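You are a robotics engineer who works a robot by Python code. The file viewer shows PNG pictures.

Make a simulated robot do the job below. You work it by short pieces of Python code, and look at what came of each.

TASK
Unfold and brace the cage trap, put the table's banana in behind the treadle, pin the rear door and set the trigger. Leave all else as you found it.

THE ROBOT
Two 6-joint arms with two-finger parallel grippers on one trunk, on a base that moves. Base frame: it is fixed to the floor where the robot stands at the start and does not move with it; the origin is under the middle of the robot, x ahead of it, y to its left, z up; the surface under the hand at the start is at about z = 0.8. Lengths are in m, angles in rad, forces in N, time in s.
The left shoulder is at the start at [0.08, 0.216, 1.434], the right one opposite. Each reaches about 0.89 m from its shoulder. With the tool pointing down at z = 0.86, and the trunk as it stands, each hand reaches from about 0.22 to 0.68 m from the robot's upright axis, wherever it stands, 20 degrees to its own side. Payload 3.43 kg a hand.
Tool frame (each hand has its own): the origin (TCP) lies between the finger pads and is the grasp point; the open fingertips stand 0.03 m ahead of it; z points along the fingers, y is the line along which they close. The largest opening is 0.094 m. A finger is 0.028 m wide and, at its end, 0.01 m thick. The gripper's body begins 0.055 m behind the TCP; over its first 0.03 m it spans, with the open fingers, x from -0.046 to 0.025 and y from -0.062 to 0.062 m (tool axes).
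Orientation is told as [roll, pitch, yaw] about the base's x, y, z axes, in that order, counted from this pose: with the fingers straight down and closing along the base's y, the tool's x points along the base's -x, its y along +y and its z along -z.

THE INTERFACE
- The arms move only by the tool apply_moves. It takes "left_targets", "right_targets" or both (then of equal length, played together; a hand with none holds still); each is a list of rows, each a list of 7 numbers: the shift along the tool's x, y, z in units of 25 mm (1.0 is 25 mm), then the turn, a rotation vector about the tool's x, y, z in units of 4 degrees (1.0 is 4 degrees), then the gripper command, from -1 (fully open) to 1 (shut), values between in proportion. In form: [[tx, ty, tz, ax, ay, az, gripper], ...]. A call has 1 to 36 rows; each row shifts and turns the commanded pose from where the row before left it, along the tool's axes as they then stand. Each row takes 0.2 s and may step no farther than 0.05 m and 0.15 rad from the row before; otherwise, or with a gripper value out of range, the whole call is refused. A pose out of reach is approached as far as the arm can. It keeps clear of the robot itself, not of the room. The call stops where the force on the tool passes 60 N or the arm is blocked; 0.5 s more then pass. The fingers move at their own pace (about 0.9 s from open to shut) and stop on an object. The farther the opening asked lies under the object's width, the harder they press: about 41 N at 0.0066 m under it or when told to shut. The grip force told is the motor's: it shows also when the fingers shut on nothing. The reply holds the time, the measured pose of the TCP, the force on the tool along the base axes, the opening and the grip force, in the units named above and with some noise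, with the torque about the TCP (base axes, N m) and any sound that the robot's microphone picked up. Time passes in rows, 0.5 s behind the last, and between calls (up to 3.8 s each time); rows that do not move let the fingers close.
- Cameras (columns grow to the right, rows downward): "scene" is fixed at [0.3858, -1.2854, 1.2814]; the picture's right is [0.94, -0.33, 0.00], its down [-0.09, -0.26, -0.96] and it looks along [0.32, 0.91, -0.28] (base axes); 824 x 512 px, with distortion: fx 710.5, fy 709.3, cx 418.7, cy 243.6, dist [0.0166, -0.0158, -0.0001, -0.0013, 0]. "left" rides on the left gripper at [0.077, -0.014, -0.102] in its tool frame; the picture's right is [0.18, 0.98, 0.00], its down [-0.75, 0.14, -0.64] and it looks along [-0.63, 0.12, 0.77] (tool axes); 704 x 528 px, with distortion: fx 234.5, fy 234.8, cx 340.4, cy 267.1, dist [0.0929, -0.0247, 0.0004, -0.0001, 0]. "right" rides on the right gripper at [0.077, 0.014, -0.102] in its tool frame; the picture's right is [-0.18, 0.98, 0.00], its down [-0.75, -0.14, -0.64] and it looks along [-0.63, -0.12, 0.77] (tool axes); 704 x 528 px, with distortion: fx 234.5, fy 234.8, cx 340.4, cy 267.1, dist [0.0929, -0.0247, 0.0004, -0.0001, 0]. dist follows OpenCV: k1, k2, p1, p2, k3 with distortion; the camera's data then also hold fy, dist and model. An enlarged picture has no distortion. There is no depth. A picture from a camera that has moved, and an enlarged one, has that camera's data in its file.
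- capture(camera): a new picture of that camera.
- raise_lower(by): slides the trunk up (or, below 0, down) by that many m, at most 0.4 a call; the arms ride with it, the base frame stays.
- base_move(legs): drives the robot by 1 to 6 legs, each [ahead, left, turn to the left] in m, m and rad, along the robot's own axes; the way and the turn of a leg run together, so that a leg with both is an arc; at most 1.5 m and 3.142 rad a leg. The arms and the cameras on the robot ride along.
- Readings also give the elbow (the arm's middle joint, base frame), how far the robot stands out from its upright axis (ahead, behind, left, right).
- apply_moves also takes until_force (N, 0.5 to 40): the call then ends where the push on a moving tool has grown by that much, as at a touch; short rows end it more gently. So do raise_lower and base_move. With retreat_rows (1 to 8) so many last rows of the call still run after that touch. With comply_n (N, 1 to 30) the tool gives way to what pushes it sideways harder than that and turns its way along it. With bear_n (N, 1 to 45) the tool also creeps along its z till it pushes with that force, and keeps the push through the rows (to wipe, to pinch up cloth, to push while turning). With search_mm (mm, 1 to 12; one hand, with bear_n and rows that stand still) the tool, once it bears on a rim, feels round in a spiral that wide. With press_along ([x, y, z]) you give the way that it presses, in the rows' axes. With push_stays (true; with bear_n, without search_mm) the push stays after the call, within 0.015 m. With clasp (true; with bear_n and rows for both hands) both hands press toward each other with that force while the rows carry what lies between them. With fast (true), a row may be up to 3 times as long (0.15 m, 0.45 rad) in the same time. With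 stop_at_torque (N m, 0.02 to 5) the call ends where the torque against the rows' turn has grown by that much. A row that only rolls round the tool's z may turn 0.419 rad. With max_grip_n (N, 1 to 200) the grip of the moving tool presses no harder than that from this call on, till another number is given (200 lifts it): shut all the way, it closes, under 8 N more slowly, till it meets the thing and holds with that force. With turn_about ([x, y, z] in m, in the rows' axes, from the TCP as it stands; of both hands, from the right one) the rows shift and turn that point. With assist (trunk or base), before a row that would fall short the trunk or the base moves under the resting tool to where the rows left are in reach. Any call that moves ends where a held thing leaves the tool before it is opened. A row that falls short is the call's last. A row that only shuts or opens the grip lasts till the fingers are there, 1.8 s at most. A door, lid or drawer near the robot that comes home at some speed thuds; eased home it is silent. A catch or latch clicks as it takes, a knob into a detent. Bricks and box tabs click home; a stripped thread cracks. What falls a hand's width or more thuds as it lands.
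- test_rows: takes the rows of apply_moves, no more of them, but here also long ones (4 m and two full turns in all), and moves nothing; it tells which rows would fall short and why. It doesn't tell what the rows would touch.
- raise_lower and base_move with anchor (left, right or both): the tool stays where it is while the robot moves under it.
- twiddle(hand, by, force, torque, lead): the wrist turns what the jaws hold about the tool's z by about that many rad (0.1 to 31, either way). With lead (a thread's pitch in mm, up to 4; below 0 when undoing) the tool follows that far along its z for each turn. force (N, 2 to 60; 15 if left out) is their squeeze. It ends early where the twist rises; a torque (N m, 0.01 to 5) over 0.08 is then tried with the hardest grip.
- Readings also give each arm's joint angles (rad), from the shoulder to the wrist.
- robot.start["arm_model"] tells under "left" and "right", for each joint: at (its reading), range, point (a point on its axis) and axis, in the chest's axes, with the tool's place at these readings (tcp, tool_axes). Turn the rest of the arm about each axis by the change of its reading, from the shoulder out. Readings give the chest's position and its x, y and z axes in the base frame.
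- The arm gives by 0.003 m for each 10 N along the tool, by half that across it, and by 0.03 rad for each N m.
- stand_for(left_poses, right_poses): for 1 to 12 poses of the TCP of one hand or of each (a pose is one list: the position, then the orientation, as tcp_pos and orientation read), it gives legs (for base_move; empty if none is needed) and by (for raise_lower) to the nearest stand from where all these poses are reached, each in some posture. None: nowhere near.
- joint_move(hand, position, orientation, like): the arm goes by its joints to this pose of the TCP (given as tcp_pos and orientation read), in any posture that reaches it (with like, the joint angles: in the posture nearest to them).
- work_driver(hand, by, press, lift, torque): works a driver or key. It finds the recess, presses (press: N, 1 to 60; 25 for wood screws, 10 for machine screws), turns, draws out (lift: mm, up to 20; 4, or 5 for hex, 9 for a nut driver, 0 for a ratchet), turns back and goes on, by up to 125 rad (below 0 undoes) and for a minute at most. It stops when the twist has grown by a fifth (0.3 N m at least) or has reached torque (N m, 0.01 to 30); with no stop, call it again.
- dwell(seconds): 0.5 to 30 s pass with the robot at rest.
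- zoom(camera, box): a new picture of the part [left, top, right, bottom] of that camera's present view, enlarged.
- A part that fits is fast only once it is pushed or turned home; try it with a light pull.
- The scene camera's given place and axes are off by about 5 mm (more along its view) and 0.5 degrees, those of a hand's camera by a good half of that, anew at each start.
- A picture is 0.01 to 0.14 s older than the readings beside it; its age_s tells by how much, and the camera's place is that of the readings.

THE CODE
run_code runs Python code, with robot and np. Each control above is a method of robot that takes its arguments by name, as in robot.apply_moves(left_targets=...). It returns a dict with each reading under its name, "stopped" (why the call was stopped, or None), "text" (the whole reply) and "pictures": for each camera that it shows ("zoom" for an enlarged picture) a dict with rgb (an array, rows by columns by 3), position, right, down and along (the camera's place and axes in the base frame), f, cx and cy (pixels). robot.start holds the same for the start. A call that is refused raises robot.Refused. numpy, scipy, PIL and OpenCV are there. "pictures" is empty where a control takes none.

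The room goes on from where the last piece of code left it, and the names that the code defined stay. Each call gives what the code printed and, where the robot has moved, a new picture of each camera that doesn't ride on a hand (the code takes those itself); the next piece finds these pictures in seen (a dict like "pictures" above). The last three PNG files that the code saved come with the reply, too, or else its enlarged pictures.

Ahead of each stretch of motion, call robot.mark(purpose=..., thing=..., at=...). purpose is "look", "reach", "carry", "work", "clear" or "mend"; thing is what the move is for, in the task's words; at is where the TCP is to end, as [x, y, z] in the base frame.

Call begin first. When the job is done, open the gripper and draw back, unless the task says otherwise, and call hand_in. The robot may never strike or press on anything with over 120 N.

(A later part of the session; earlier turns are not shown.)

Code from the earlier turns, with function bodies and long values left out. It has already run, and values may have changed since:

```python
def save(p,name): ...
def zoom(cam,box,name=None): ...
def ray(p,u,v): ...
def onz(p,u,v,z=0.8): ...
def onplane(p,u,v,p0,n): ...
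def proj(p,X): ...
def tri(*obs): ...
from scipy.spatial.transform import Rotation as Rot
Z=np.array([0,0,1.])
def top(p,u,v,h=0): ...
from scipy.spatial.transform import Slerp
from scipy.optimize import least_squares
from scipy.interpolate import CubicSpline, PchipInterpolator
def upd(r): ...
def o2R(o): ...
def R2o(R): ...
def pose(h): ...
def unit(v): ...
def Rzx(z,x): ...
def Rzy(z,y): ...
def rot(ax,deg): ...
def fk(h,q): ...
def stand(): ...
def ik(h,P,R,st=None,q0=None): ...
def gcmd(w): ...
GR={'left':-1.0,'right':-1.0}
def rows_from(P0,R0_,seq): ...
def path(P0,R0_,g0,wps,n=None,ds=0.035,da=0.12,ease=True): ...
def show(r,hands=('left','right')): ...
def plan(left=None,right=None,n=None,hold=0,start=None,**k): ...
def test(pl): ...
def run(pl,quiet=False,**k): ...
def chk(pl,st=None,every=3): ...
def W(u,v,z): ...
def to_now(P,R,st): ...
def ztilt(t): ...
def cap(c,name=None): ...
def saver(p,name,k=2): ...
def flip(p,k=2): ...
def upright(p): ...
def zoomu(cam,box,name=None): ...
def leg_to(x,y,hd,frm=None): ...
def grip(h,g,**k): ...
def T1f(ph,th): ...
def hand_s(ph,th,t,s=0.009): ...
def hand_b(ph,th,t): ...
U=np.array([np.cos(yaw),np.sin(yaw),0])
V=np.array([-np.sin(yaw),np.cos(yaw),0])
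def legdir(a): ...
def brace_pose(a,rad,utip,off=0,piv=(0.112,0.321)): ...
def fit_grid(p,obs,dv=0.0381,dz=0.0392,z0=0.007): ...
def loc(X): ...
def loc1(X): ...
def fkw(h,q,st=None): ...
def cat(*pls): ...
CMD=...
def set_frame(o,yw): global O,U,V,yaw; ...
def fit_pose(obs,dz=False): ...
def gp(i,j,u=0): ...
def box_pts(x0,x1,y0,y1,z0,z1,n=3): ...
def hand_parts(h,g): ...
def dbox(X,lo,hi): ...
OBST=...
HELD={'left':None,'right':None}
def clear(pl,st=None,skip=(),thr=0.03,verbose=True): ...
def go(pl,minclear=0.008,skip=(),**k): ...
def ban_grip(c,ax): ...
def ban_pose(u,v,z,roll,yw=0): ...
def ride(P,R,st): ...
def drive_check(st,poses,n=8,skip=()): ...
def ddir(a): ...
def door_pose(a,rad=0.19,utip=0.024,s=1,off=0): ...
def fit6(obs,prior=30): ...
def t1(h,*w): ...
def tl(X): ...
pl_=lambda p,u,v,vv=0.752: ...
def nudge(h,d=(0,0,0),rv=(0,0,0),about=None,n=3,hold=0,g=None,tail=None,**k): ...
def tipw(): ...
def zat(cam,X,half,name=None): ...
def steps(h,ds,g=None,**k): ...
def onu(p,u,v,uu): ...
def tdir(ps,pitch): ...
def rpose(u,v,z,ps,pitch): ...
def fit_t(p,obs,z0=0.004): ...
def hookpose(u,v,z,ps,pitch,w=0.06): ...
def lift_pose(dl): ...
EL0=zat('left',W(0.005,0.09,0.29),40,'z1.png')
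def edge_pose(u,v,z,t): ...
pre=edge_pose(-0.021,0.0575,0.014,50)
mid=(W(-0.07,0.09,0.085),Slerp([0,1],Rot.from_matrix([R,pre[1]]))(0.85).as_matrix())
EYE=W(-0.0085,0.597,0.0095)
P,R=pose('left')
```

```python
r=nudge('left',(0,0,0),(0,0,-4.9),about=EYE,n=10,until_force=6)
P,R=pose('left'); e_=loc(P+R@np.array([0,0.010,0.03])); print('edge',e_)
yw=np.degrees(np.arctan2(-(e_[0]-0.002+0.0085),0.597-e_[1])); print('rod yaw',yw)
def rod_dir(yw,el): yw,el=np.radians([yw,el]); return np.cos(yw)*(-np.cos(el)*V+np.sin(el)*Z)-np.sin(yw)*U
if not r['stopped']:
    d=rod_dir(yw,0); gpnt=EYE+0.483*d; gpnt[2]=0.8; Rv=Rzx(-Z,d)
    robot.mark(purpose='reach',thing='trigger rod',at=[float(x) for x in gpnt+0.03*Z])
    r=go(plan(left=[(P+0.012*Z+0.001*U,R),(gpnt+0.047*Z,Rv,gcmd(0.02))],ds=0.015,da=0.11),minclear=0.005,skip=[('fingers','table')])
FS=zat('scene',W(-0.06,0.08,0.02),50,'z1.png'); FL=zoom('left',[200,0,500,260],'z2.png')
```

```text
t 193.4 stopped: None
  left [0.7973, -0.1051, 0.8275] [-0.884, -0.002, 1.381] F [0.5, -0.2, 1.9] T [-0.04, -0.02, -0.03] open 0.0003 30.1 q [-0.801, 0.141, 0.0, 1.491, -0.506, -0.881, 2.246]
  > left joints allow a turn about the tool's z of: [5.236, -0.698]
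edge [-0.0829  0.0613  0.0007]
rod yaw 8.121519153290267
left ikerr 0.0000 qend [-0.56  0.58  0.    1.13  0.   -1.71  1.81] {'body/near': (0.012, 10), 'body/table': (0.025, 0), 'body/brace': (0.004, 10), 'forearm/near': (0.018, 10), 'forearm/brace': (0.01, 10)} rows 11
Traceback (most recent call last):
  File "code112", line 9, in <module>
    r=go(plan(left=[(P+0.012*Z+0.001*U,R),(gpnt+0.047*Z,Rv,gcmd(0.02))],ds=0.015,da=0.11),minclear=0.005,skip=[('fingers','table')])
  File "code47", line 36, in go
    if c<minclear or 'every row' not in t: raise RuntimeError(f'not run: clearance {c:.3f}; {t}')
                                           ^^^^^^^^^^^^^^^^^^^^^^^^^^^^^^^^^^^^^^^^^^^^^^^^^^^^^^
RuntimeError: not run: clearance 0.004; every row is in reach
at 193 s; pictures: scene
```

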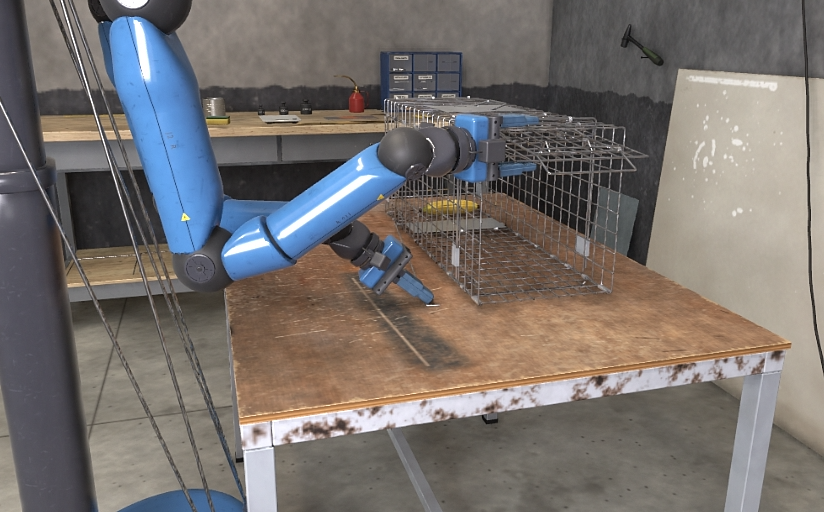

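```python
def rod_R(yw,el,t):
    d=rod_dir(yw,el); uin=unit(U-d*(U@d)); dn=np.cross(uin,d)
    return Rzx(np.sin(np.radians(t))*uin+np.cos(np.radians(t))*dn,d)
Rv=rod_R(yw,0,3); print(Rv)
r=go(plan(left=[(P+0.012*Z+0.001*U,R),(gpnt-0.047*Rv[:,2],Rv,gcmd(0.02))],ds=0.015,da=0.11),minclear=0.005,skip=[('fingers','table')])
FS=zat('scene',W(-0.06,0.08,0.02),50,'z1.png'); FL=zoom('left',[200,0,500,260],'z2.png')
```

```text
[[-0.2074 -0.9769  0.0512]
 [-0.9783  0.2071 -0.0109]
 [-0.     -0.0523 -0.9986]]
left ikerr 0.0000 qend [-0.57  0.54  0.    1.2  -0.01 -1.69  1.82] {'body/near': (0.017, 10), 'body/table': (0.025, 0), 'body/brace': (0.009, 10), 'forearm/brace': (0.023, 10)} rows 11
t 196.3 stopped: None
  left [0.822, -0.0488, 0.8461] [-0.049, 0.006, 1.354] F [-1.3, -0.1, -0.1] T [-0.03, 0.0, 0.03] open 0.0211 0.0 q [-0.555, 0.536, 0.0, 1.199, -0.007, -1.686, 1.801]
  > left joints allow a turn about the tool's z of: [4.712, -1.047]
at 196 s; pictures: scene, z1.png, z2.png
```

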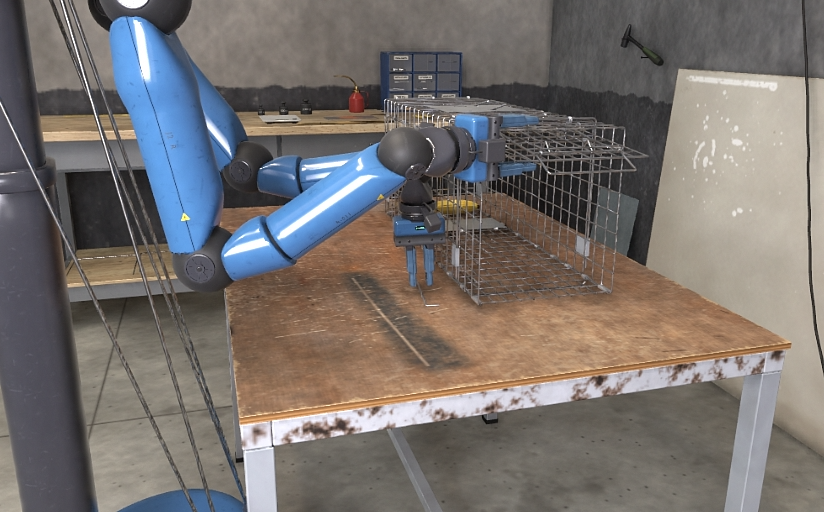

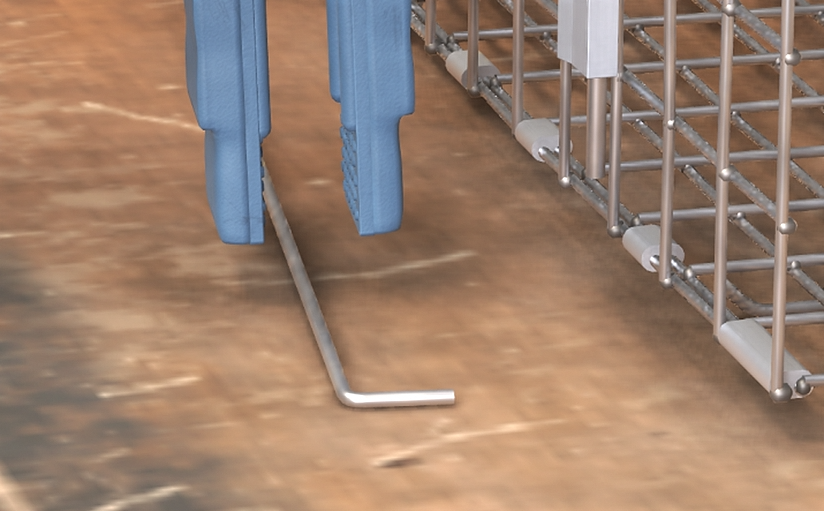

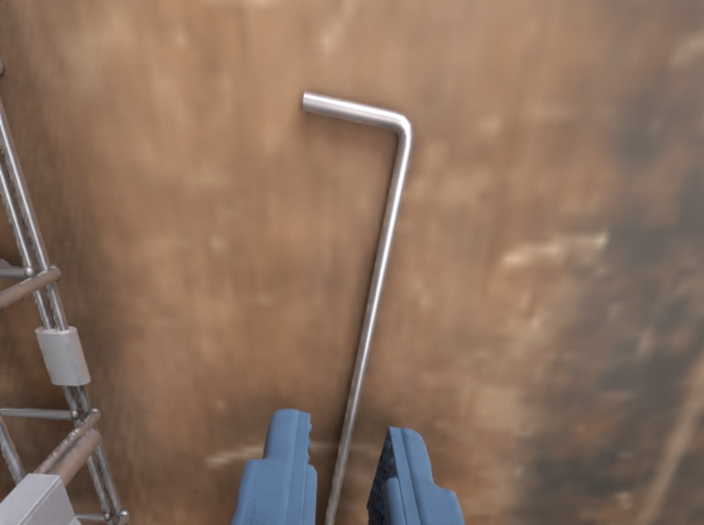

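```python
P,R=pose('left')
a=[R.T@(onz(FL,*uv,z)-P) for uv,z in [((404,150),0.8014),((366,340),0.802),((333,510),0.803),((305,101),0.8014),((390,120),0.8014)]]
f=[R.T@(onplane(FL,*uv,P+0.03*R[:,2],R[:,2])-P) for uv in [(311,413),(389,427)]]
print(np.array(a),np.array(f))
dy=np.interp(0,[a[2][0],a[1][0]],[a[2][1],a[1][1]])-(f[0][1]+f[1][1])/2; print('dy',dy,'yaw err',np.degrees((a[0][1]-a[2][1])/(a[0][0]-a[2][0])))
sh=loc(P+R[:,1]*dy)-loc(P)
r=steps('left',[(sh[0]+0.0008,sh[1],-0.004),(0,0,-0.005),(0,0,-0.003),(0,0,-0.002),(0,0,-0.0015),(0,0,-0.0015),(0,0,-0.001),(0,0,-0.001)],until_force=2.5)
r=grip('left',1.0,max_grip_n=20)
FS=zat('scene',W(-0.07,0.09,0.01),30,'z1.png'); FL2=zoom('left',[200,0,500,260],'z2.png')
```

```text
[[ 0.0737  0.002   0.0451]
 [ 0.0308  0.003   0.0442]
 [-0.0283  0.0047  0.0428]
 [ 0.078  -0.0216  0.0463]
 [ 0.0783 -0.0025  0.0453]] [[ 0.013  -0.0094  0.03  ]
 [ 0.0129  0.0131  0.03  ]]
dy 0.001976831485322897 yaw err -1.5102631544738914
t 198.2 stopped: stopped in row 7 (left hand): the force on the tool changed by as much as was asked; the commanded pose now lies on the row's line, as far along as the tool got
  left [0.8218, -0.0499, 0.8312] [-0.049, 0.004, 1.354] F [0.1, 0.9, 0.8] T [0.01, 0.06, 0.01] open 0.0211 0.2 q [-0.557, 0.532, 0.0, 1.157, -0.007, -1.642, 1.803]
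  > left joints allow a turn about the tool's z of: [4.712, -1.047]
  > stopped in row 7 (left hand): the force on the tool changed by as much as was asked; the commanded pose now lies on the row's line, as far along as the tool got
t 199.5 stopped: None
  left [0.8221, -0.0494, 0.8312] [-0.043, 0.004, 1.361] F [-1.3, 0.8, -1.0] T [0.0, -0.02, 0.27] open 0.0024 24.8 q [-0.555, 0.532, 0.0, 1.155, -0.007, -1.644, 1.808]
  > left_mean force: [-0.43, 0.25, 0.44]
  > right_mean force: [0.13, -0.25, -3.42]
  > left joints allow a turn about the tool's z of: [4.712, -1.047]
at 200 s; pictures: scene, z1.png, z2.png
```

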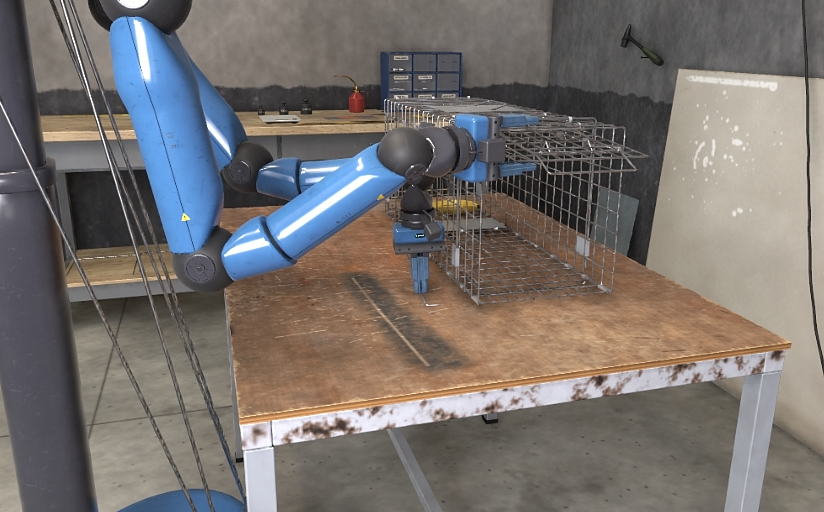

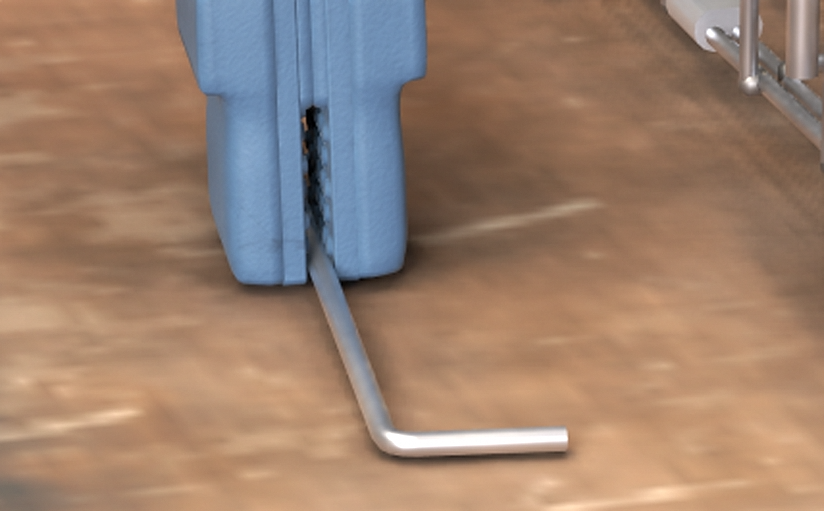

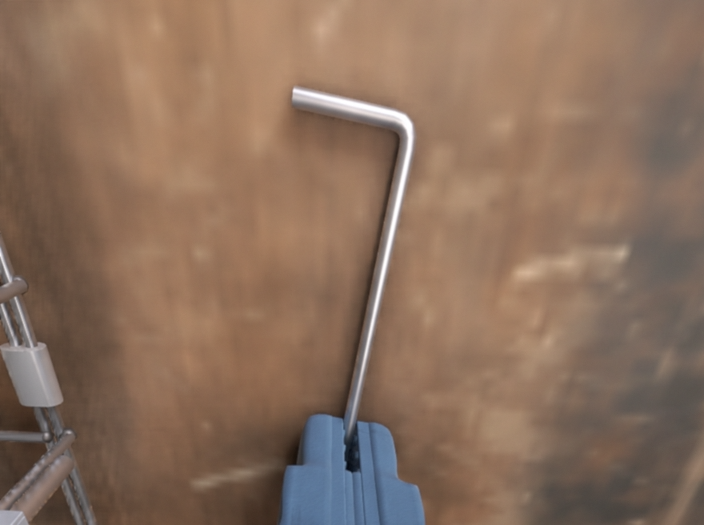

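```python
print(pose('left'),pose('right'))
print(GR)
```

```text
(array([ 0.8221, -0.0494,  0.8312]), array([[-0.2083, -0.9772,  0.0412],
       [-0.9781,  0.2079, -0.0129],
       [ 0.004 , -0.043 , -0.9991]])) (array([ 0.8945, -0.2885,  1.1189]), array([[-0.2424,  0.0044,  0.9702],
       [ 0.9702,  0.0021,  0.2424],
       [-0.001 ,  1.    , -0.0048]]))
{'left': 1.0, 'right': -0.2765957446808509}
at 200 s; pictures: none, as the robot has not moved
```

```python
ps=cap('scene','s.png'); pL=cap('left'); save(upright(pL),'l.png'); pR=cap('right'); save(upright(pR),'r.png')
print(OBST); print(HELD)
print(loc(pose('left')[0]),loc(pose('right')[0]))
```

```text
{'near': ((-0.004, 0, 0), (0.004, 0.764, 0.325)), 'far': ((0.267, 0, 0), (0.277, 0.764, 0.325)), 'top': ((0, 0, 0.316), (0.272, 0.764, 0.326)), 'floor': ((0, 0, 0), (0.272, 0.764, 0.009)), 'treadle': ((0.01, 0.495, 0), (0.26, 0.6, 0.02)), 'table': ((-0.46, -0.3, -0.08), (0.46, 0.96, 0)), 'rear': ((0, 0.75, 0), (0.272, 0.768, 0.325)), 'pin': ((-0.008, 0.745, 0.04), (0, 0.765, 0.14)), 'brace': ((-0.012, 0.108, 0.01), (0, 0.135, 0.33))}
{'left': None, 'right': None}
[-0.0787  0.1206  0.0312] [ 0.0096 -0.1131  0.3189]
at 200 s; pictures: s.png, l.png, r.png
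```

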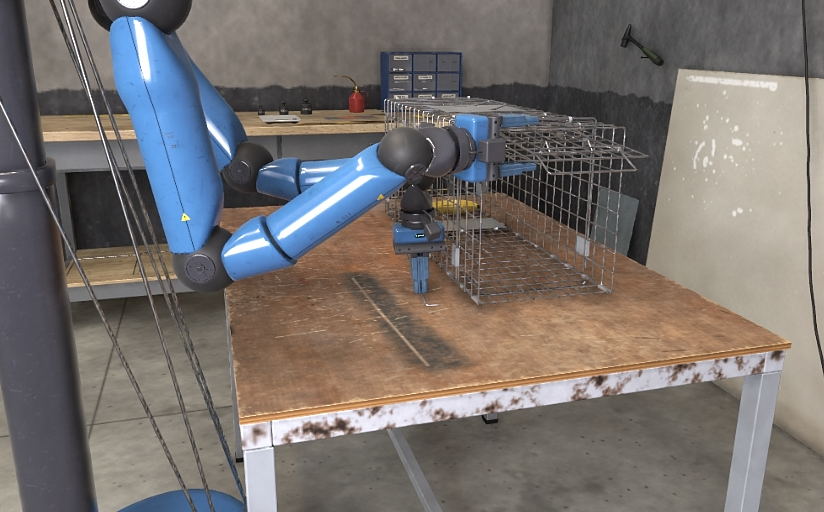

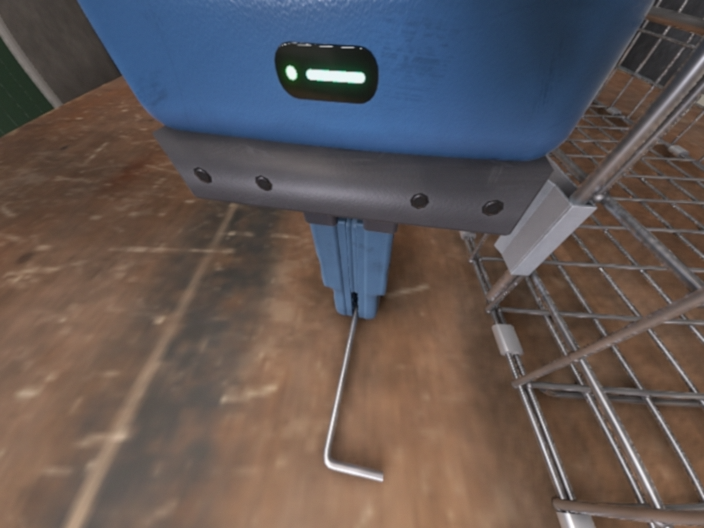

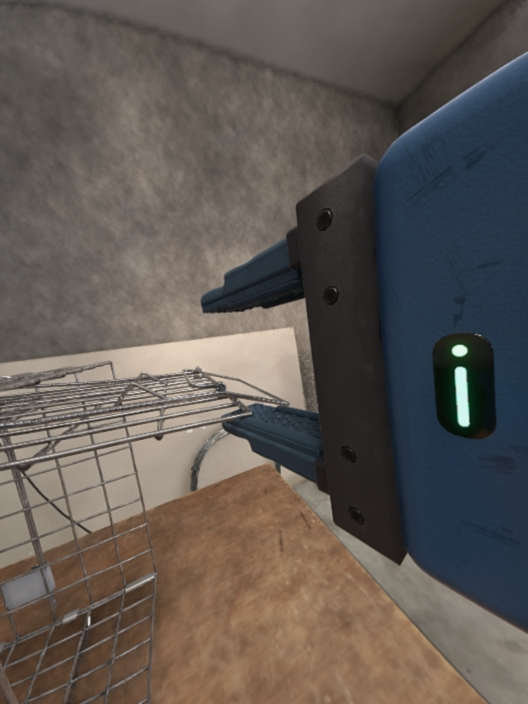

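```python
P,R=pose('left')
G=P+R@np.array([0,0,0.028]); print(loc(G), np.linalg.norm(G-EYE))
d=unit(G-EYE); print('yaw',np.degrees(np.arcsin(-d@U)),'el',np.degrees(np.arctan2(d@Z,-d@V)))
print('tool x yaw',np.degrees(np.arcsin(-R[:,0]@U)),'el',np.degrees(np.arctan2(R[:,0]@Z,-R[:,0]@V)))
uv=proj(pL,G)[0]; print(uv)
z0=zoom('left',[300,170,400,245],'z0.png')
z0b=zoom('left',[200,0,500,260],'z0b.png')
```

```text
[-0.0775  0.1203  0.0032] 0.48170086070889495
yaw 8.235392636905555 el -0.7540439505733612
tool x yaw 8.170378272543859 el 0.23153323060879694
[340.6012 229.9519]
at 200 s; pictures: z0.png, z0b.png
```

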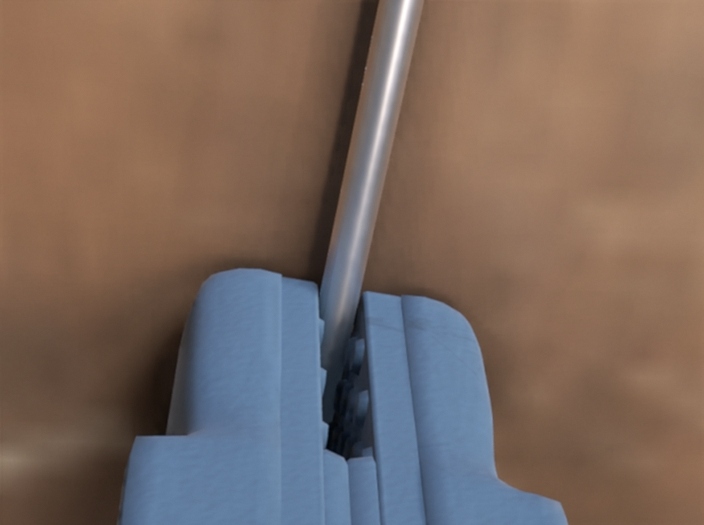

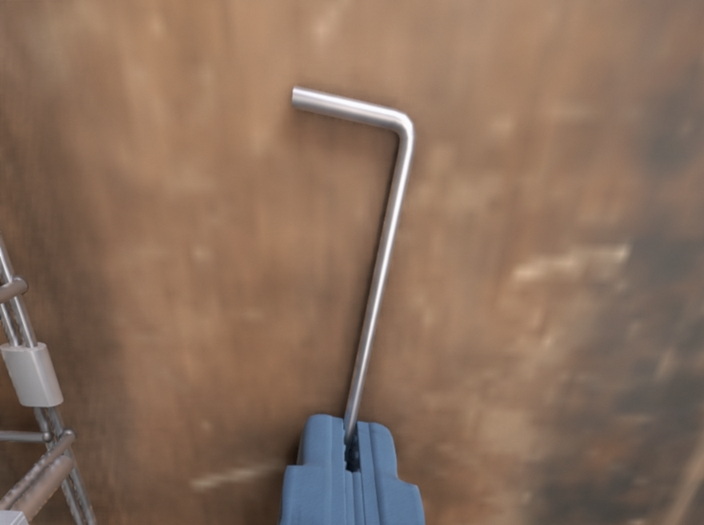

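```python
LG=0.4817; XH=0.078; ZG=0.028
def eye(ph): 
    a=np.radians(ph); return W(-0.0085,0.497+0.1*np.cos(a),0.0095+0.1*np.sin(a))
def rp(yw_,el,tilt,ph=0,dy=-0.8,de=0):
    d=rod_dir(yw_,el); R=rod_R(yw_+dy,el+de,tilt); G=eye(ph)+LG*d
    return G-R[:,2]*ZG,R
def hookat(yw_,el,ph): return loc(eye(ph)+(LG+XH)*rod_dir(yw_,el))
keys=np.array([[8.235,-0.754,2.4,0,-0.065,0.985],[8.1,0.6,8,0,-0.6,0.8],[7.8,3.5,26,0,-0.8,0.6],[7.2,9,38,0,-0.8,0.5],[5.8,20,40,0.5,-0.8,0.5],[4.6,28.5,40,3,-0.8,0.5],[3.9,29.6,40,10,-0.8,0.5]])
tk=np.array([0,2,5,8,12,16,19.])
f=PchipInterpolator(tk,keys)
seq=[rp(*f(t))+(1.0,) for t in range(1,20)]
P,R=pose('left'); print(rp(*keys[0])[0]-P, Rot.from_matrix(R.T@rp(*keys[0])[1]).as_rotvec())
rows=rows_from(P,R,seq); pl={'left':(seq,rows)}
print(np.abs(np.array(rows))[:,:3].max(0)*0.025,np.abs(np.array(rows))[:,3:6].max(0)*4)
for k in keys: print(hookat(k[0],k[1],k[3]))
print(clear(pl,skip=[('fingers','table')])); print(robot.test_rows(left_targets=rows)['text'])
for tl in (35,40,50,60):
    s2=[rp(0.4,27.6,tl,19)+(1.0,)]; print(tl,hookat(0.4,27.6,19)); clear({'left':(s2,None)})
```

```text
[ 0. -0.  0.] [-0.0005 -0.     -0.    ]
[0.0032 0.0179 0.0172] [6.8811 2.0166 2.1687]
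[-0.0887  0.0431  0.0022]
[-0.0874  0.0429  0.0153]
[-0.0845  0.0435  0.0434]
[-0.0786  0.0485  0.0964]
[-0.0651  0.0737  0.2008]
[-0.0534  0.1066  0.2809]
[-0.0466  0.11    0.3027]
left ikerr 0.0000 qend [-0.3   0.35  0.    2.06  0.34 -1.6   1.99] {'fingers/near': (0.027, 18), 'body/near': (0.019, 0), 'body/brace': (0.011, 0), 'forearm/brace': (0.029, 0)} rows 19
0.01134352667058187
every row is in reach
35 [-0.0124  0.0956  0.3014]
left ikerr 0.0000 qend [-0.34  0.49  0.    1.9   0.29 -1.68  2.03] {'fingers/near': (-0.003, 0), 'fingers/top': (0.024, 0), 'fingers/brace': (0.015, 0), 'body/near': (0.016, 0), 'body/top': (0.017, 0)} rows 1
40 [-0.0124  0.0956  0.3014]
left ikerr 0.0000 qend [-0.36  0.44  0.    1.95  0.23 -1.6   2.04] {'fingers/near': (-0.002, 0), 'fingers/top': (0.025, 0), 'fingers/brace': (0.015, 0), 'body/near': (0.02, 0), 'body/top': (0.022, 0)} rows 1
50 [-0.0124  0.0956  0.3014]
left ikerr 0.0000 qend [-0.4   0.34  0.    2.02  0.12 -1.4   2.07] {'fingers/near': (-0.001, 0), 'fingers/top': (0.029, 0), 'fingers/brace': (0.014, 0)} rows 1
60 [-0.0124  0.0956  0.3014]
left ikerr 0.0000 qend [-0.46  0.25  0.    2.05 -0.02 -1.19  2.13] {'fingers/near': (0.0, 0), 'fingers/brace': (0.013, 0)} rows 1
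at 200 s; pictures: scene
```

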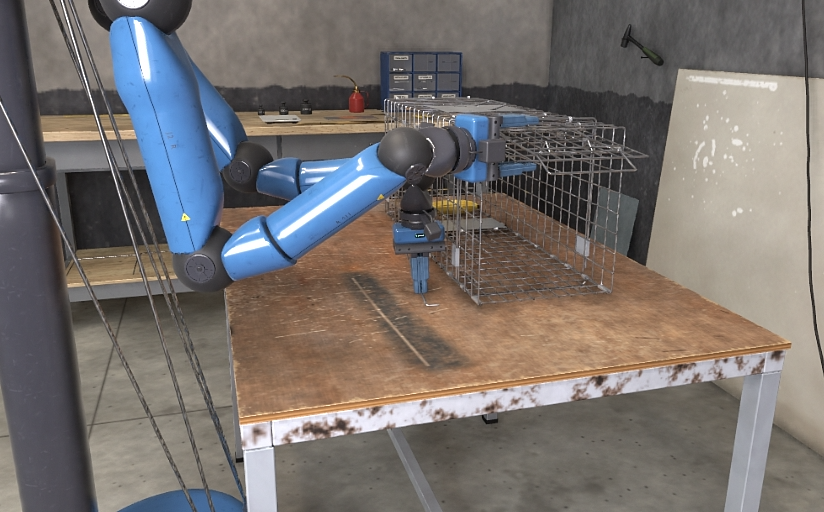

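```python
keys[:,2]=[2.4,7,22,32,34,34,34]
f=PchipInterpolator(tk,keys)
seq=[rp(*f(t))+(1.0,) for t in range(1,20)]
P,R=pose('left'); rows=rows_from(P,R,seq)
robot.mark(purpose='carry',thing='trigger rod',at=[float(x) for x in seq[-1][0]])
r=go({'left':(seq[:8],rows[:8])},skip=[('fingers','table')])
z1=zoom('left',[300,170,400,245],'z1.png'); z1b=zoom('left',[200,0,500,260],'z1b.png')
print(r['right_wrist_force'],r['right_tcp_pos'])
```

```text
left ikerr 0.0000 qend [-0.55  0.23  0.    1.76 -0.   -1.38  1.87] {'body/near': (0.018, 0), 'body/brace': (0.011, 0), 'forearm/brace': (0.027, 0)} rows 8
t 201.6 stopped: None
  left [0.8166, -0.0386, 0.9075] [-0.579, 0.166, 1.382] F [-0.7, -0.6, -0.5] T [-0.02, -0.01, -0.14] open 0.0024 20.6 q [-0.538, 0.22, 0.0, 1.766, 0.003, -1.386, 1.862]
  > left joints allow a turn about the tool's z of: [4.887, -1.047]
[-0.5, -0.3, -1.5] [0.8952, -0.2896, 1.1176]
at 202 s; pictures: scene, z1.png, z1b.png
```

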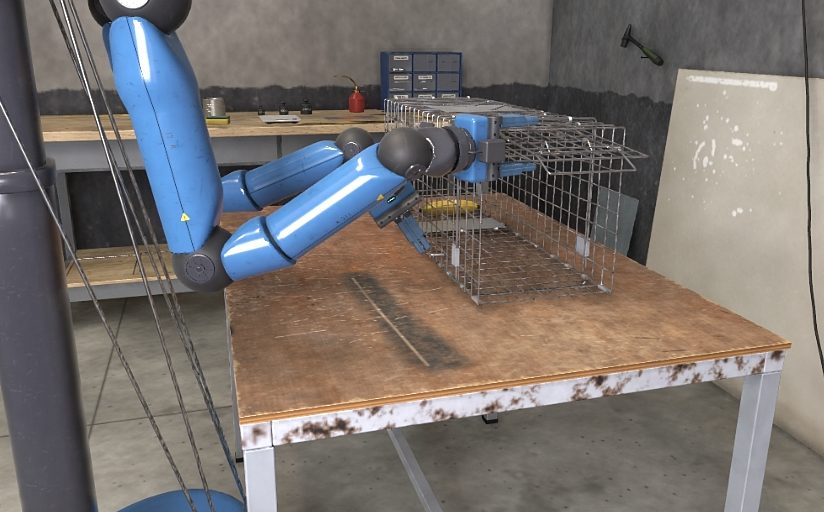

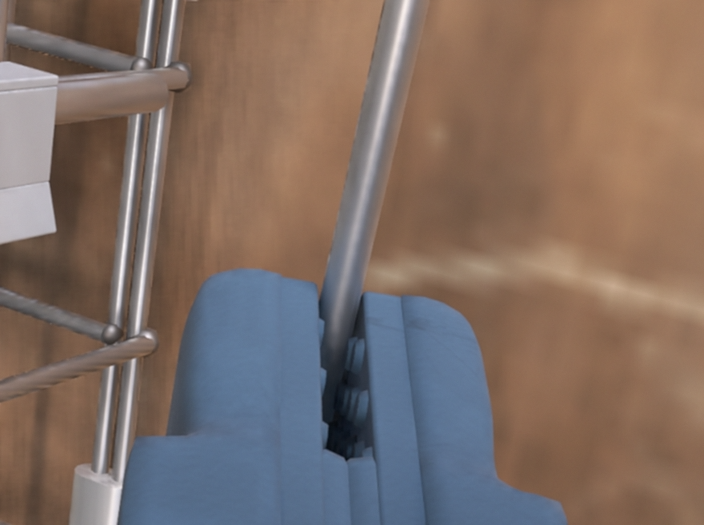

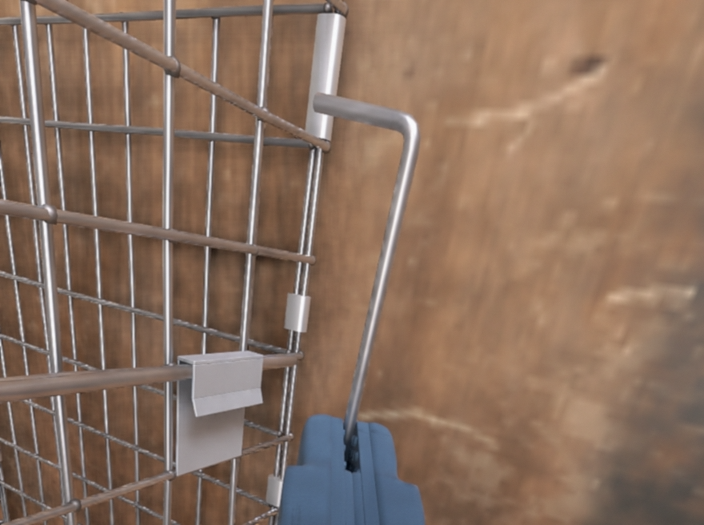

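```python
r=go({'left':(seq[8:],rows[8:])})
print(r['right_wrist_force'],r['right_tcp_pos'])
pA=cap('left'); pAu=upright(pA); save(pAu,'l.png')
zA=zoom('left',[200,0,500,260],'z1b.png')
```

```text
left ikerr 0.0000 qend [-0.28  0.42  0.    2.01  0.4  -1.71  1.99] {'fingers/near': (0.026, 10)} rows 11
t 204.2 stopped: None
  left [0.8469, 0.018, 1.0835] [-0.628, 0.518, 1.437] F [0.2, 1.6, -0.8] T [0.02, -0.04, -0.06] open 0.0024 20.5 q [-0.276, 0.412, 0.0, 2.019, 0.394, -1.712, 1.981]
  > left joints allow a turn about the tool's z of: [4.887, -0.873]
[-0.4, -0.8, -2.7] [0.8955, -0.2894, 1.1175]
at 204 s; pictures: scene, l.png, z1b.png
```

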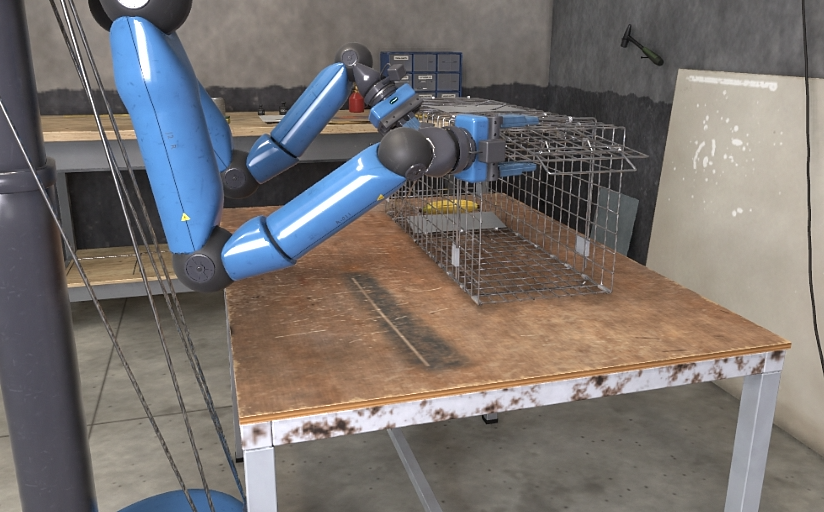

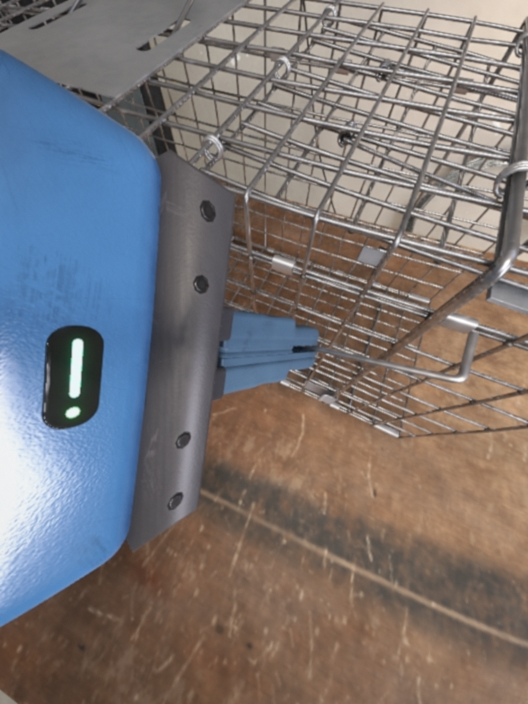

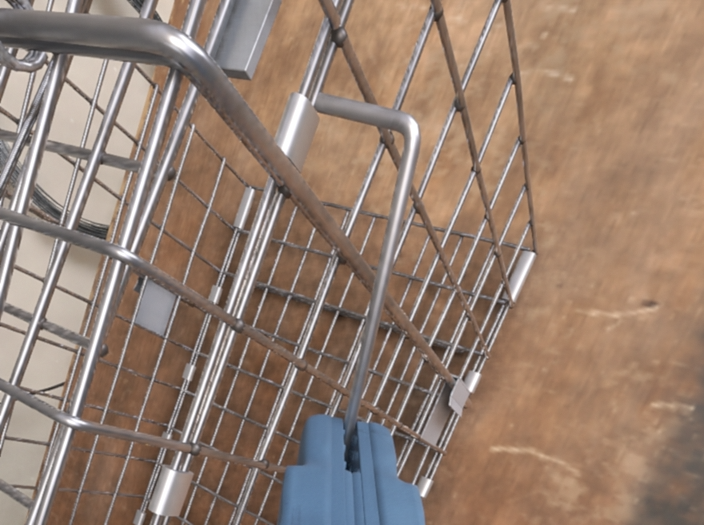

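```python
from PIL import Image,ImageDraw
zB=zoom('left',[240,0,420,135],'z1.png')
def overlay(p,lines,name):
    im=Image.fromarray(np.array(p['rgb'],np.uint8)); d=ImageDraw.Draw(im)
    for pts,c in lines:
        uv=proj(p,np.array(pts)); d.line([tuple(x) for x in uv],fill=c,width=1)
    im.save(name)
def model_lines(dl=4.5,off=(0,0,0)):
    o=np.array(off); Wo=lambda u,v,z:W(*(np.array([u,v,z])+o))
    L=[]
    for i in range(1,6): L.append(([Wo(0,i*0.0381,0.2),Wo(0,i*0.0381,0.322),Wo(0.05,i*0.0381,0.322)],'red'))
    for j in (5,6,7,8): L.append(([Wo(0,0.03,0.009+j*0.0392),Wo(0,0.2,0.009+j*0.0392)],'red'))
    a=np.radians(dl)
    L.append(([Wo(u,0.2677-r*np.cos(a),0.3225-r*np.sin(a)) for u,r in[(0.004,.171),(0.0145,.171),(0.0145,.188),(0.004,.188),(0.004,.171)]],'lime'))
    P,R=pose('left'); G=P+R@np.array([0,0,ZG]); H=P+R@np.array([XH,0,ZG]); L.append(([G,H,H+0.024*U],'cyan'))
    return L
overlay(zB,model_lines(),'z2.png')
```

```text
at 204 s; pictures: z1.png, z2.png
```

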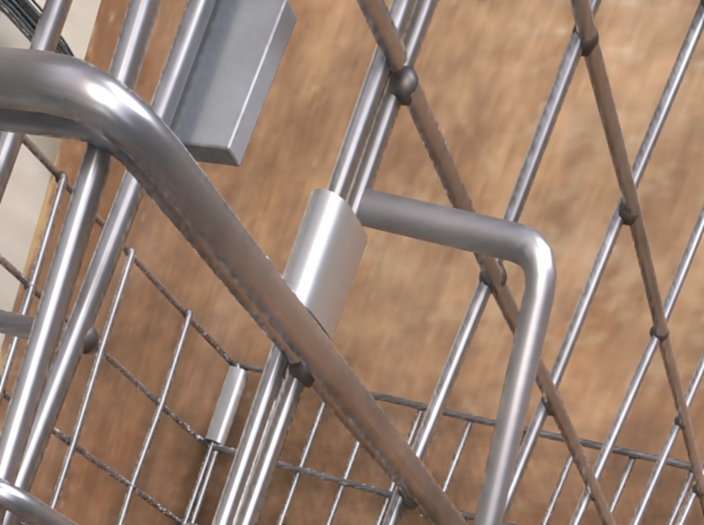

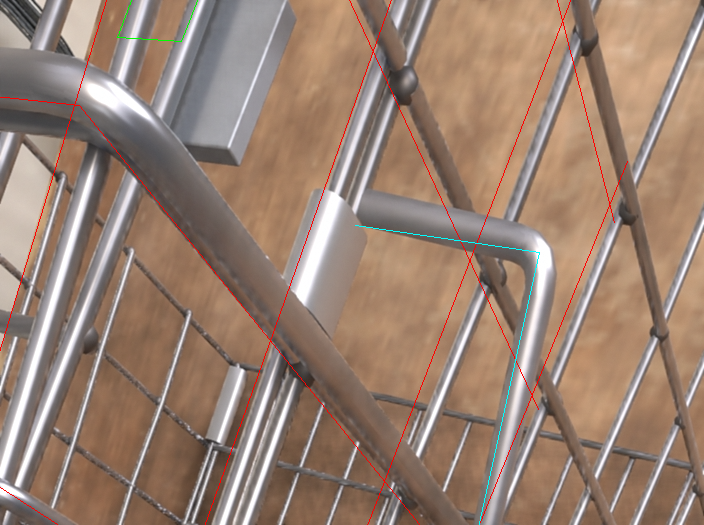

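```python
off=fit_t(zB,[(2,7,403,82),(2,6,490,275),(2,5,552,405),(1,6,587,40),(1,5,627,210),(1,4,659,332),(1,3,682,420),(3,7,302,372),(3,6,406,497)],z0=0.009)
for uu in (0.002,0.004,0.006):
    print(uu,'top rear',onu(zB,228,150,uu+off[0])-off,'bot rear',onu(zB,240,165,uu+off[0])-off,'bot front',onu(zB,297,18,uu+off[0])-off)
print('sleeve',onu(zB,342,205,off[0])-off,onu(zB,305,320,off[0])-off,'top edge',onu(zB,315,192,off[0])-off)
print('upper hinge wire',onu(zB,362,120,off[0])-off,'lower',onu(zB,380,135,off[0])-off)
print('roof edge wire',onu(zB,135,30,off[0])-off,onu(zB,50,320,off[0])-off)
print('cam',loc(np.array(zB['position'])))
zC=zoom('left',[150,0,450,225],'z1.png')
zs=zoom('scene',[380,170,540,270],'z2.png')
```

```text
offset [-0.003  -0.0004 -0.0039] rms 5.584460613354719
0.002 top rear [0.002  0.1038 0.3063] bot rear [0.002  0.1036 0.3038] bot front [0.002  0.0859 0.3027]
0.004 top rear [0.004  0.1025 0.3044] bot rear [0.004  0.1023 0.3018] bot front [0.004  0.0842 0.3008]
0.006 top rear [0.006  0.1012 0.3025] bot rear [0.006  0.101  0.2999] bot front [0.006  0.0826 0.2988]
sleeve [0.     0.0953 0.2864] [-0.      0.1102  0.2855] top edge [0.     0.0979 0.2921]
upper hinge wire [0.     0.0858 0.2883] lower [0.     0.0843 0.2839]
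roof edge wire [-0.      0.1061  0.3246] [-0.     0.135  0.324]
cam [-0.1064  0.171   0.4011]
at 204 s; pictures: z1.png, z2.png
```

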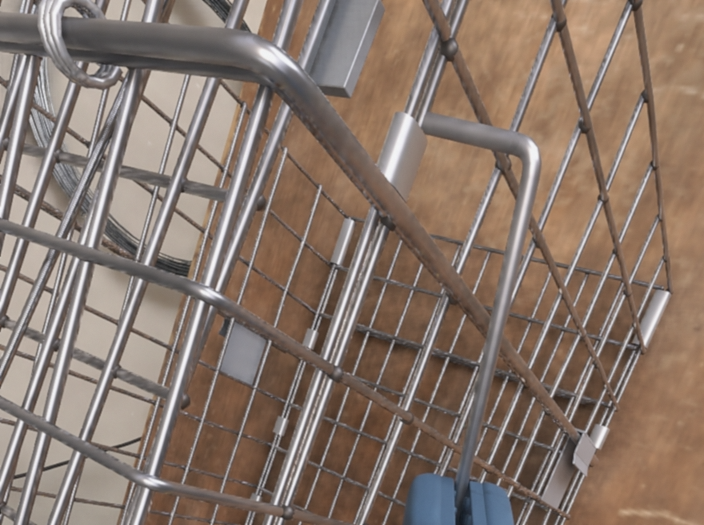

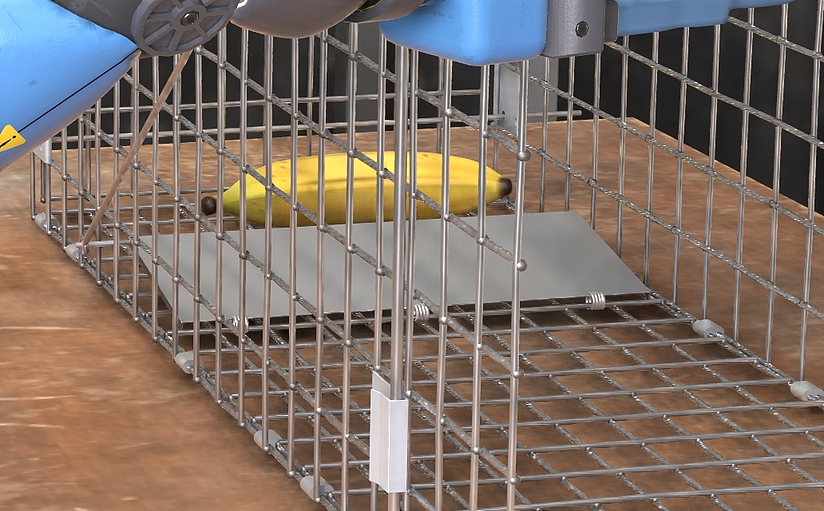

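```python
def hook_meas(p,u,v,zt=0.029):
    P,R=pose('left'); return onplane(p,u,v,P+R[:,2]*zt,R[:,2])
Hm=loc(hook_meas(zB,543,247)); P,R=pose('left')
print('bend nominal',Hm,'mesh frame',Hm-off,'tool',R.T@(W(*Hm)-P),'off in tool',R.T@(np.stack([U,V,Z],1)@off))
Hk=hookat(*keys[-1][[0,1,3]]); dH=(Hm-off)-Hk; print('mesh minus kinematic',dH)
def solveH(Hmesh):
    s=least_squares(lambda x:hookat(*x)+dH-np.array(Hmesh),[2,28,18],xtol=1e-12,ftol=1e-12,gtol=1e-14); return s.x
x1=solveH((-0.0305,0.0932,0.2955)); x2=solveH((-0.012,0.0925,0.2955)); print(x1,x2)
x0=keys[-1][[0,1,3]]
seq=[]
for t,s in [(0.2,0.08),(0.5,0.25),(0.78,0.5),(0.95,0.8),(1,1)]:
    x=x0+(x1-x0)*np.array([s,t,t]); seq.append(rp(x[0],x[1],34,x[2],-0.8,0.5)+(1.0,))
rows=rows_from(*CMD['left'],seq)
robot.mark(purpose='carry',thing='trigger rod',at=[float(x) for x in seq[-1][0]])
r=go({'left':(seq,rows)})
zD=zoom('left',[240,0,420,135],'z1.png'); zD2=zoom('left',[200,0,500,260],'z2.png')
```

```text
bend nominal [-0.047   0.1086  0.3018] mesh frame [-0.044   0.109   0.3057] tool [0.0785 0.0003 0.029 ] off in tool [-0.0014  0.0046  0.0012]
mesh minus kinematic [ 0.0025 -0.001   0.003 ]
[ 2.5133 26.9589 17.1355] [ 0.6186 26.9139 17.2329]
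left ikerr 0.0000 qend [-0.34  0.45  0.    1.95  0.31 -1.69  2.  ] {'fingers/near': (0.015, 4), 'fingers/brace': (0.02, 4), 'body/near': (0.022, 4), 'body/top': (0.025, 4)} rows 5
t 205.5 stopped: None
  left [0.8595, 0.0042, 1.0763] [-0.607, 0.472, 1.472] F [0.4, 5.4, -2.9] T [0.13, -0.02, 0.0] open 0.0024 20.4 q [-0.328, 0.442, 0.0, 1.96, 0.307, -1.698, 1.993]
  > left joints allow a turn about the tool's z of: [4.887, -0.873]
at 206 s; pictures: scene, z1.png, z2.png
```

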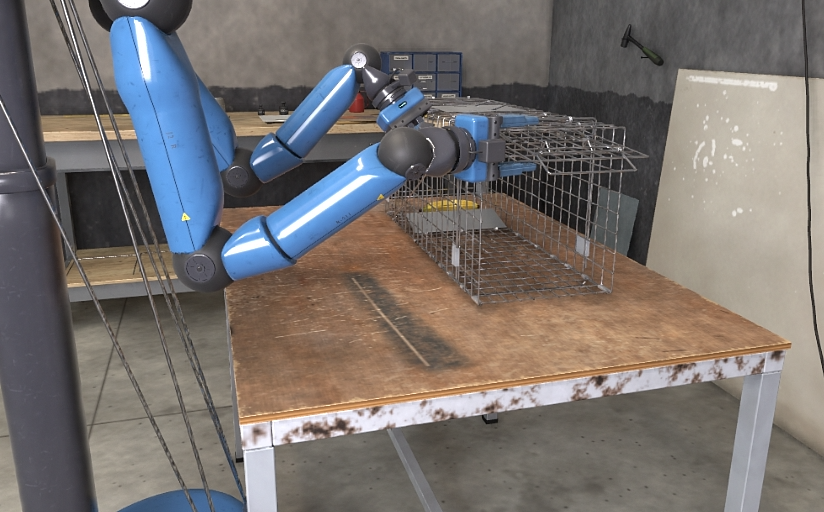

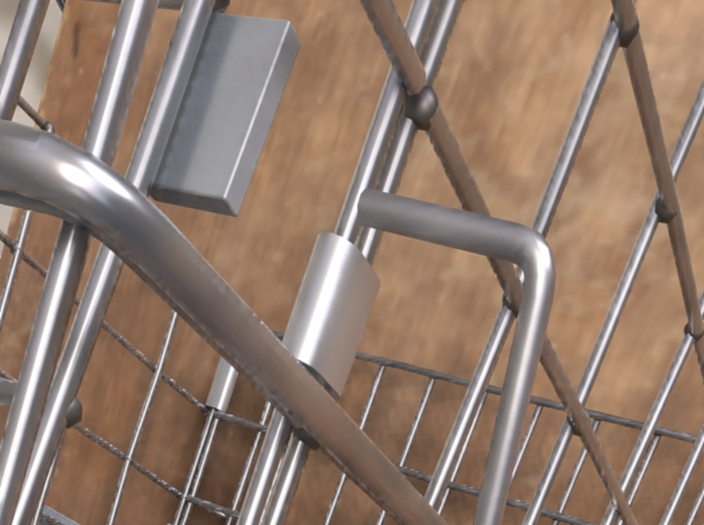

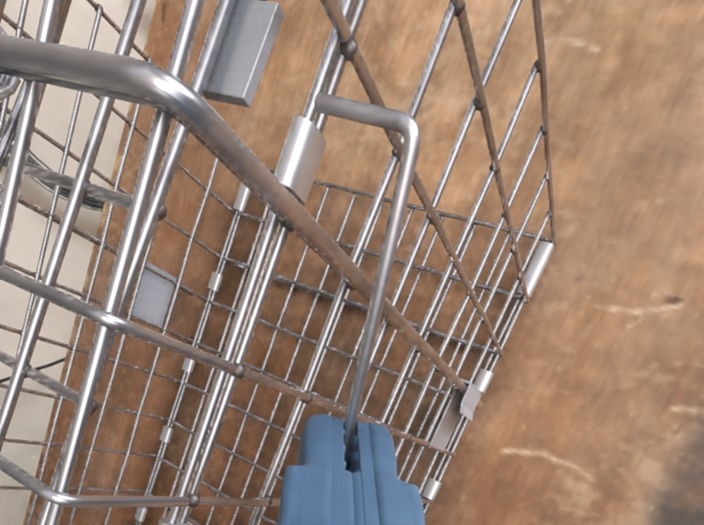

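```python
off2=fit_t(zD,[(2,7,421,105),(2,6,512,303),(2,5,575,422),(1,6,625,30),(1,5,666,208),(1,4,694,332),(3,7,307,433)],z0=0.009)
offb=fit_t(zB,[(2,7,403,82),(2,6,490,275),(2,5,552,405),(1,6,587,40),(1,5,627,210),(1,4,659,332),(3,7,302,372)],z0=0.009)
Hm2=loc(hook_meas(zD,543,247)); print('bend',Hm2,Hm2-off2)
for uu in (0.002,0.004,0.006):
    print(uu,'bot rear',onu(zD,238,216,uu+off2[0])-off2,'bot front',onu(zD,300,42,uu+off2[0])-off2)
for a,b in [((240,165),(238,216)),((297,18),(300,42)),((403,82),(421,105)),((587,40),(625,30)),((302,372),(307,433))]:
    X,e=tri((zB,*a),(zD,*b)); print(loc(X),e)
zs2=zoom('scene',[380,170,540,270],'z2.png')
zs3=zoom('scene',[380,195,430,226],'z3.png')
```

```text
offset [-0.0029  0.0008 -0.0028] rms 5.334059079721462
offset [-0.0032 -0.0001 -0.0037] rms 5.315552515320792
bend [-0.0318  0.0952  0.2902] [-0.0289  0.0944  0.2929]
0.002 bot rear [0.002  0.1029 0.3036] bot front [0.002  0.0854 0.3029]
0.004 bot rear [0.004  0.1018 0.3016] bot front [0.004  0.0839 0.3008]
0.006 bot rear [0.006  0.1008 0.2995] bot front [0.006  0.0825 0.2988]
[-0.0005  0.1032  0.2999] [0.0004 0.0004]
[0.0009 0.0844 0.2976] [0.0005 0.0005]
[-0.0034  0.0773  0.2803] [0.0004 0.0004]
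[-0.0015  0.0361  0.2381] [0.0005 0.0005]
[-0.004   0.116   0.2803] [0.0005 0.0005]
at 206 s; pictures: z2.png, z3.png
```

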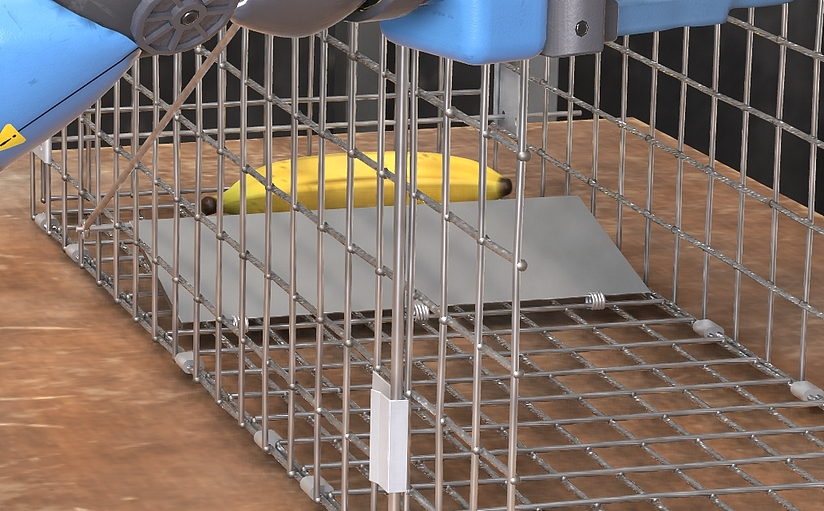

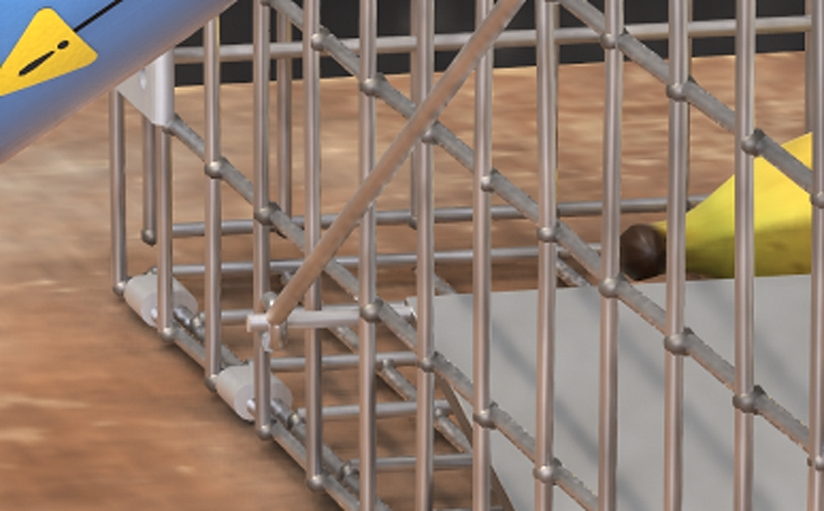

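```python
h1=hookat(*x1)+dH
xa=solveH(h1+np.array([0.001,0.0021,0.0020])); xb=solveH(h1+np.array([0.0185,0.0016,0.0020])); print(xa,xb)
seq=[rp(x[0],x[1],34,x[2],-0.8,0.5)+(1.0,) for x in [xa+(xb-xa)*t for t in (0,0.25,0.5,0.7,0.87,1)]]
rows=rows_from(*CMD['left'],seq)
robot.mark(purpose='work',thing='trigger rod',at=[float(x) for x in seq[-1][0]])
r=go({'left':(seq,rows)},skip=[('fingers','near')],until_force=3.5)
print(r['right_wrist_force'],r['right_tcp_pos'])
zE=zoom('left',[240,0,420,135],'z1.png'); zE2=zoom('left',[200,0,500,260],'z2.png')
```

```text
[ 2.4108 27.3458 16.3097] [ 0.6186 27.3243 16.2943]
left ikerr 0.0000 qend [-0.33  0.49  0.    1.89  0.3  -1.68  2.02] {'fingers/top': (0.03, 5), 'fingers/brace': (0.016, 5), 'body/near': (0.009, 5), 'body/top': (0.012, 5)} rows 6
t 207.2 stopped: None
  left [0.8744, 0.005, 1.0793] [-0.593, 0.476, 1.51] F [-0.2, 4.7, -2.9] T [0.17, 0.01, -0.02] open 0.0024 20.5 q [-0.328, 0.48, 0.0, 1.904, 0.291, -1.686, 2.018]
  > left joints allow a turn about the tool's z of: [4.887, -0.873]
[-0.1, -1.1, -3.2] [0.8941, -0.288, 1.1184]
at 207 s; pictures: scene, z1.png, z2.png
```

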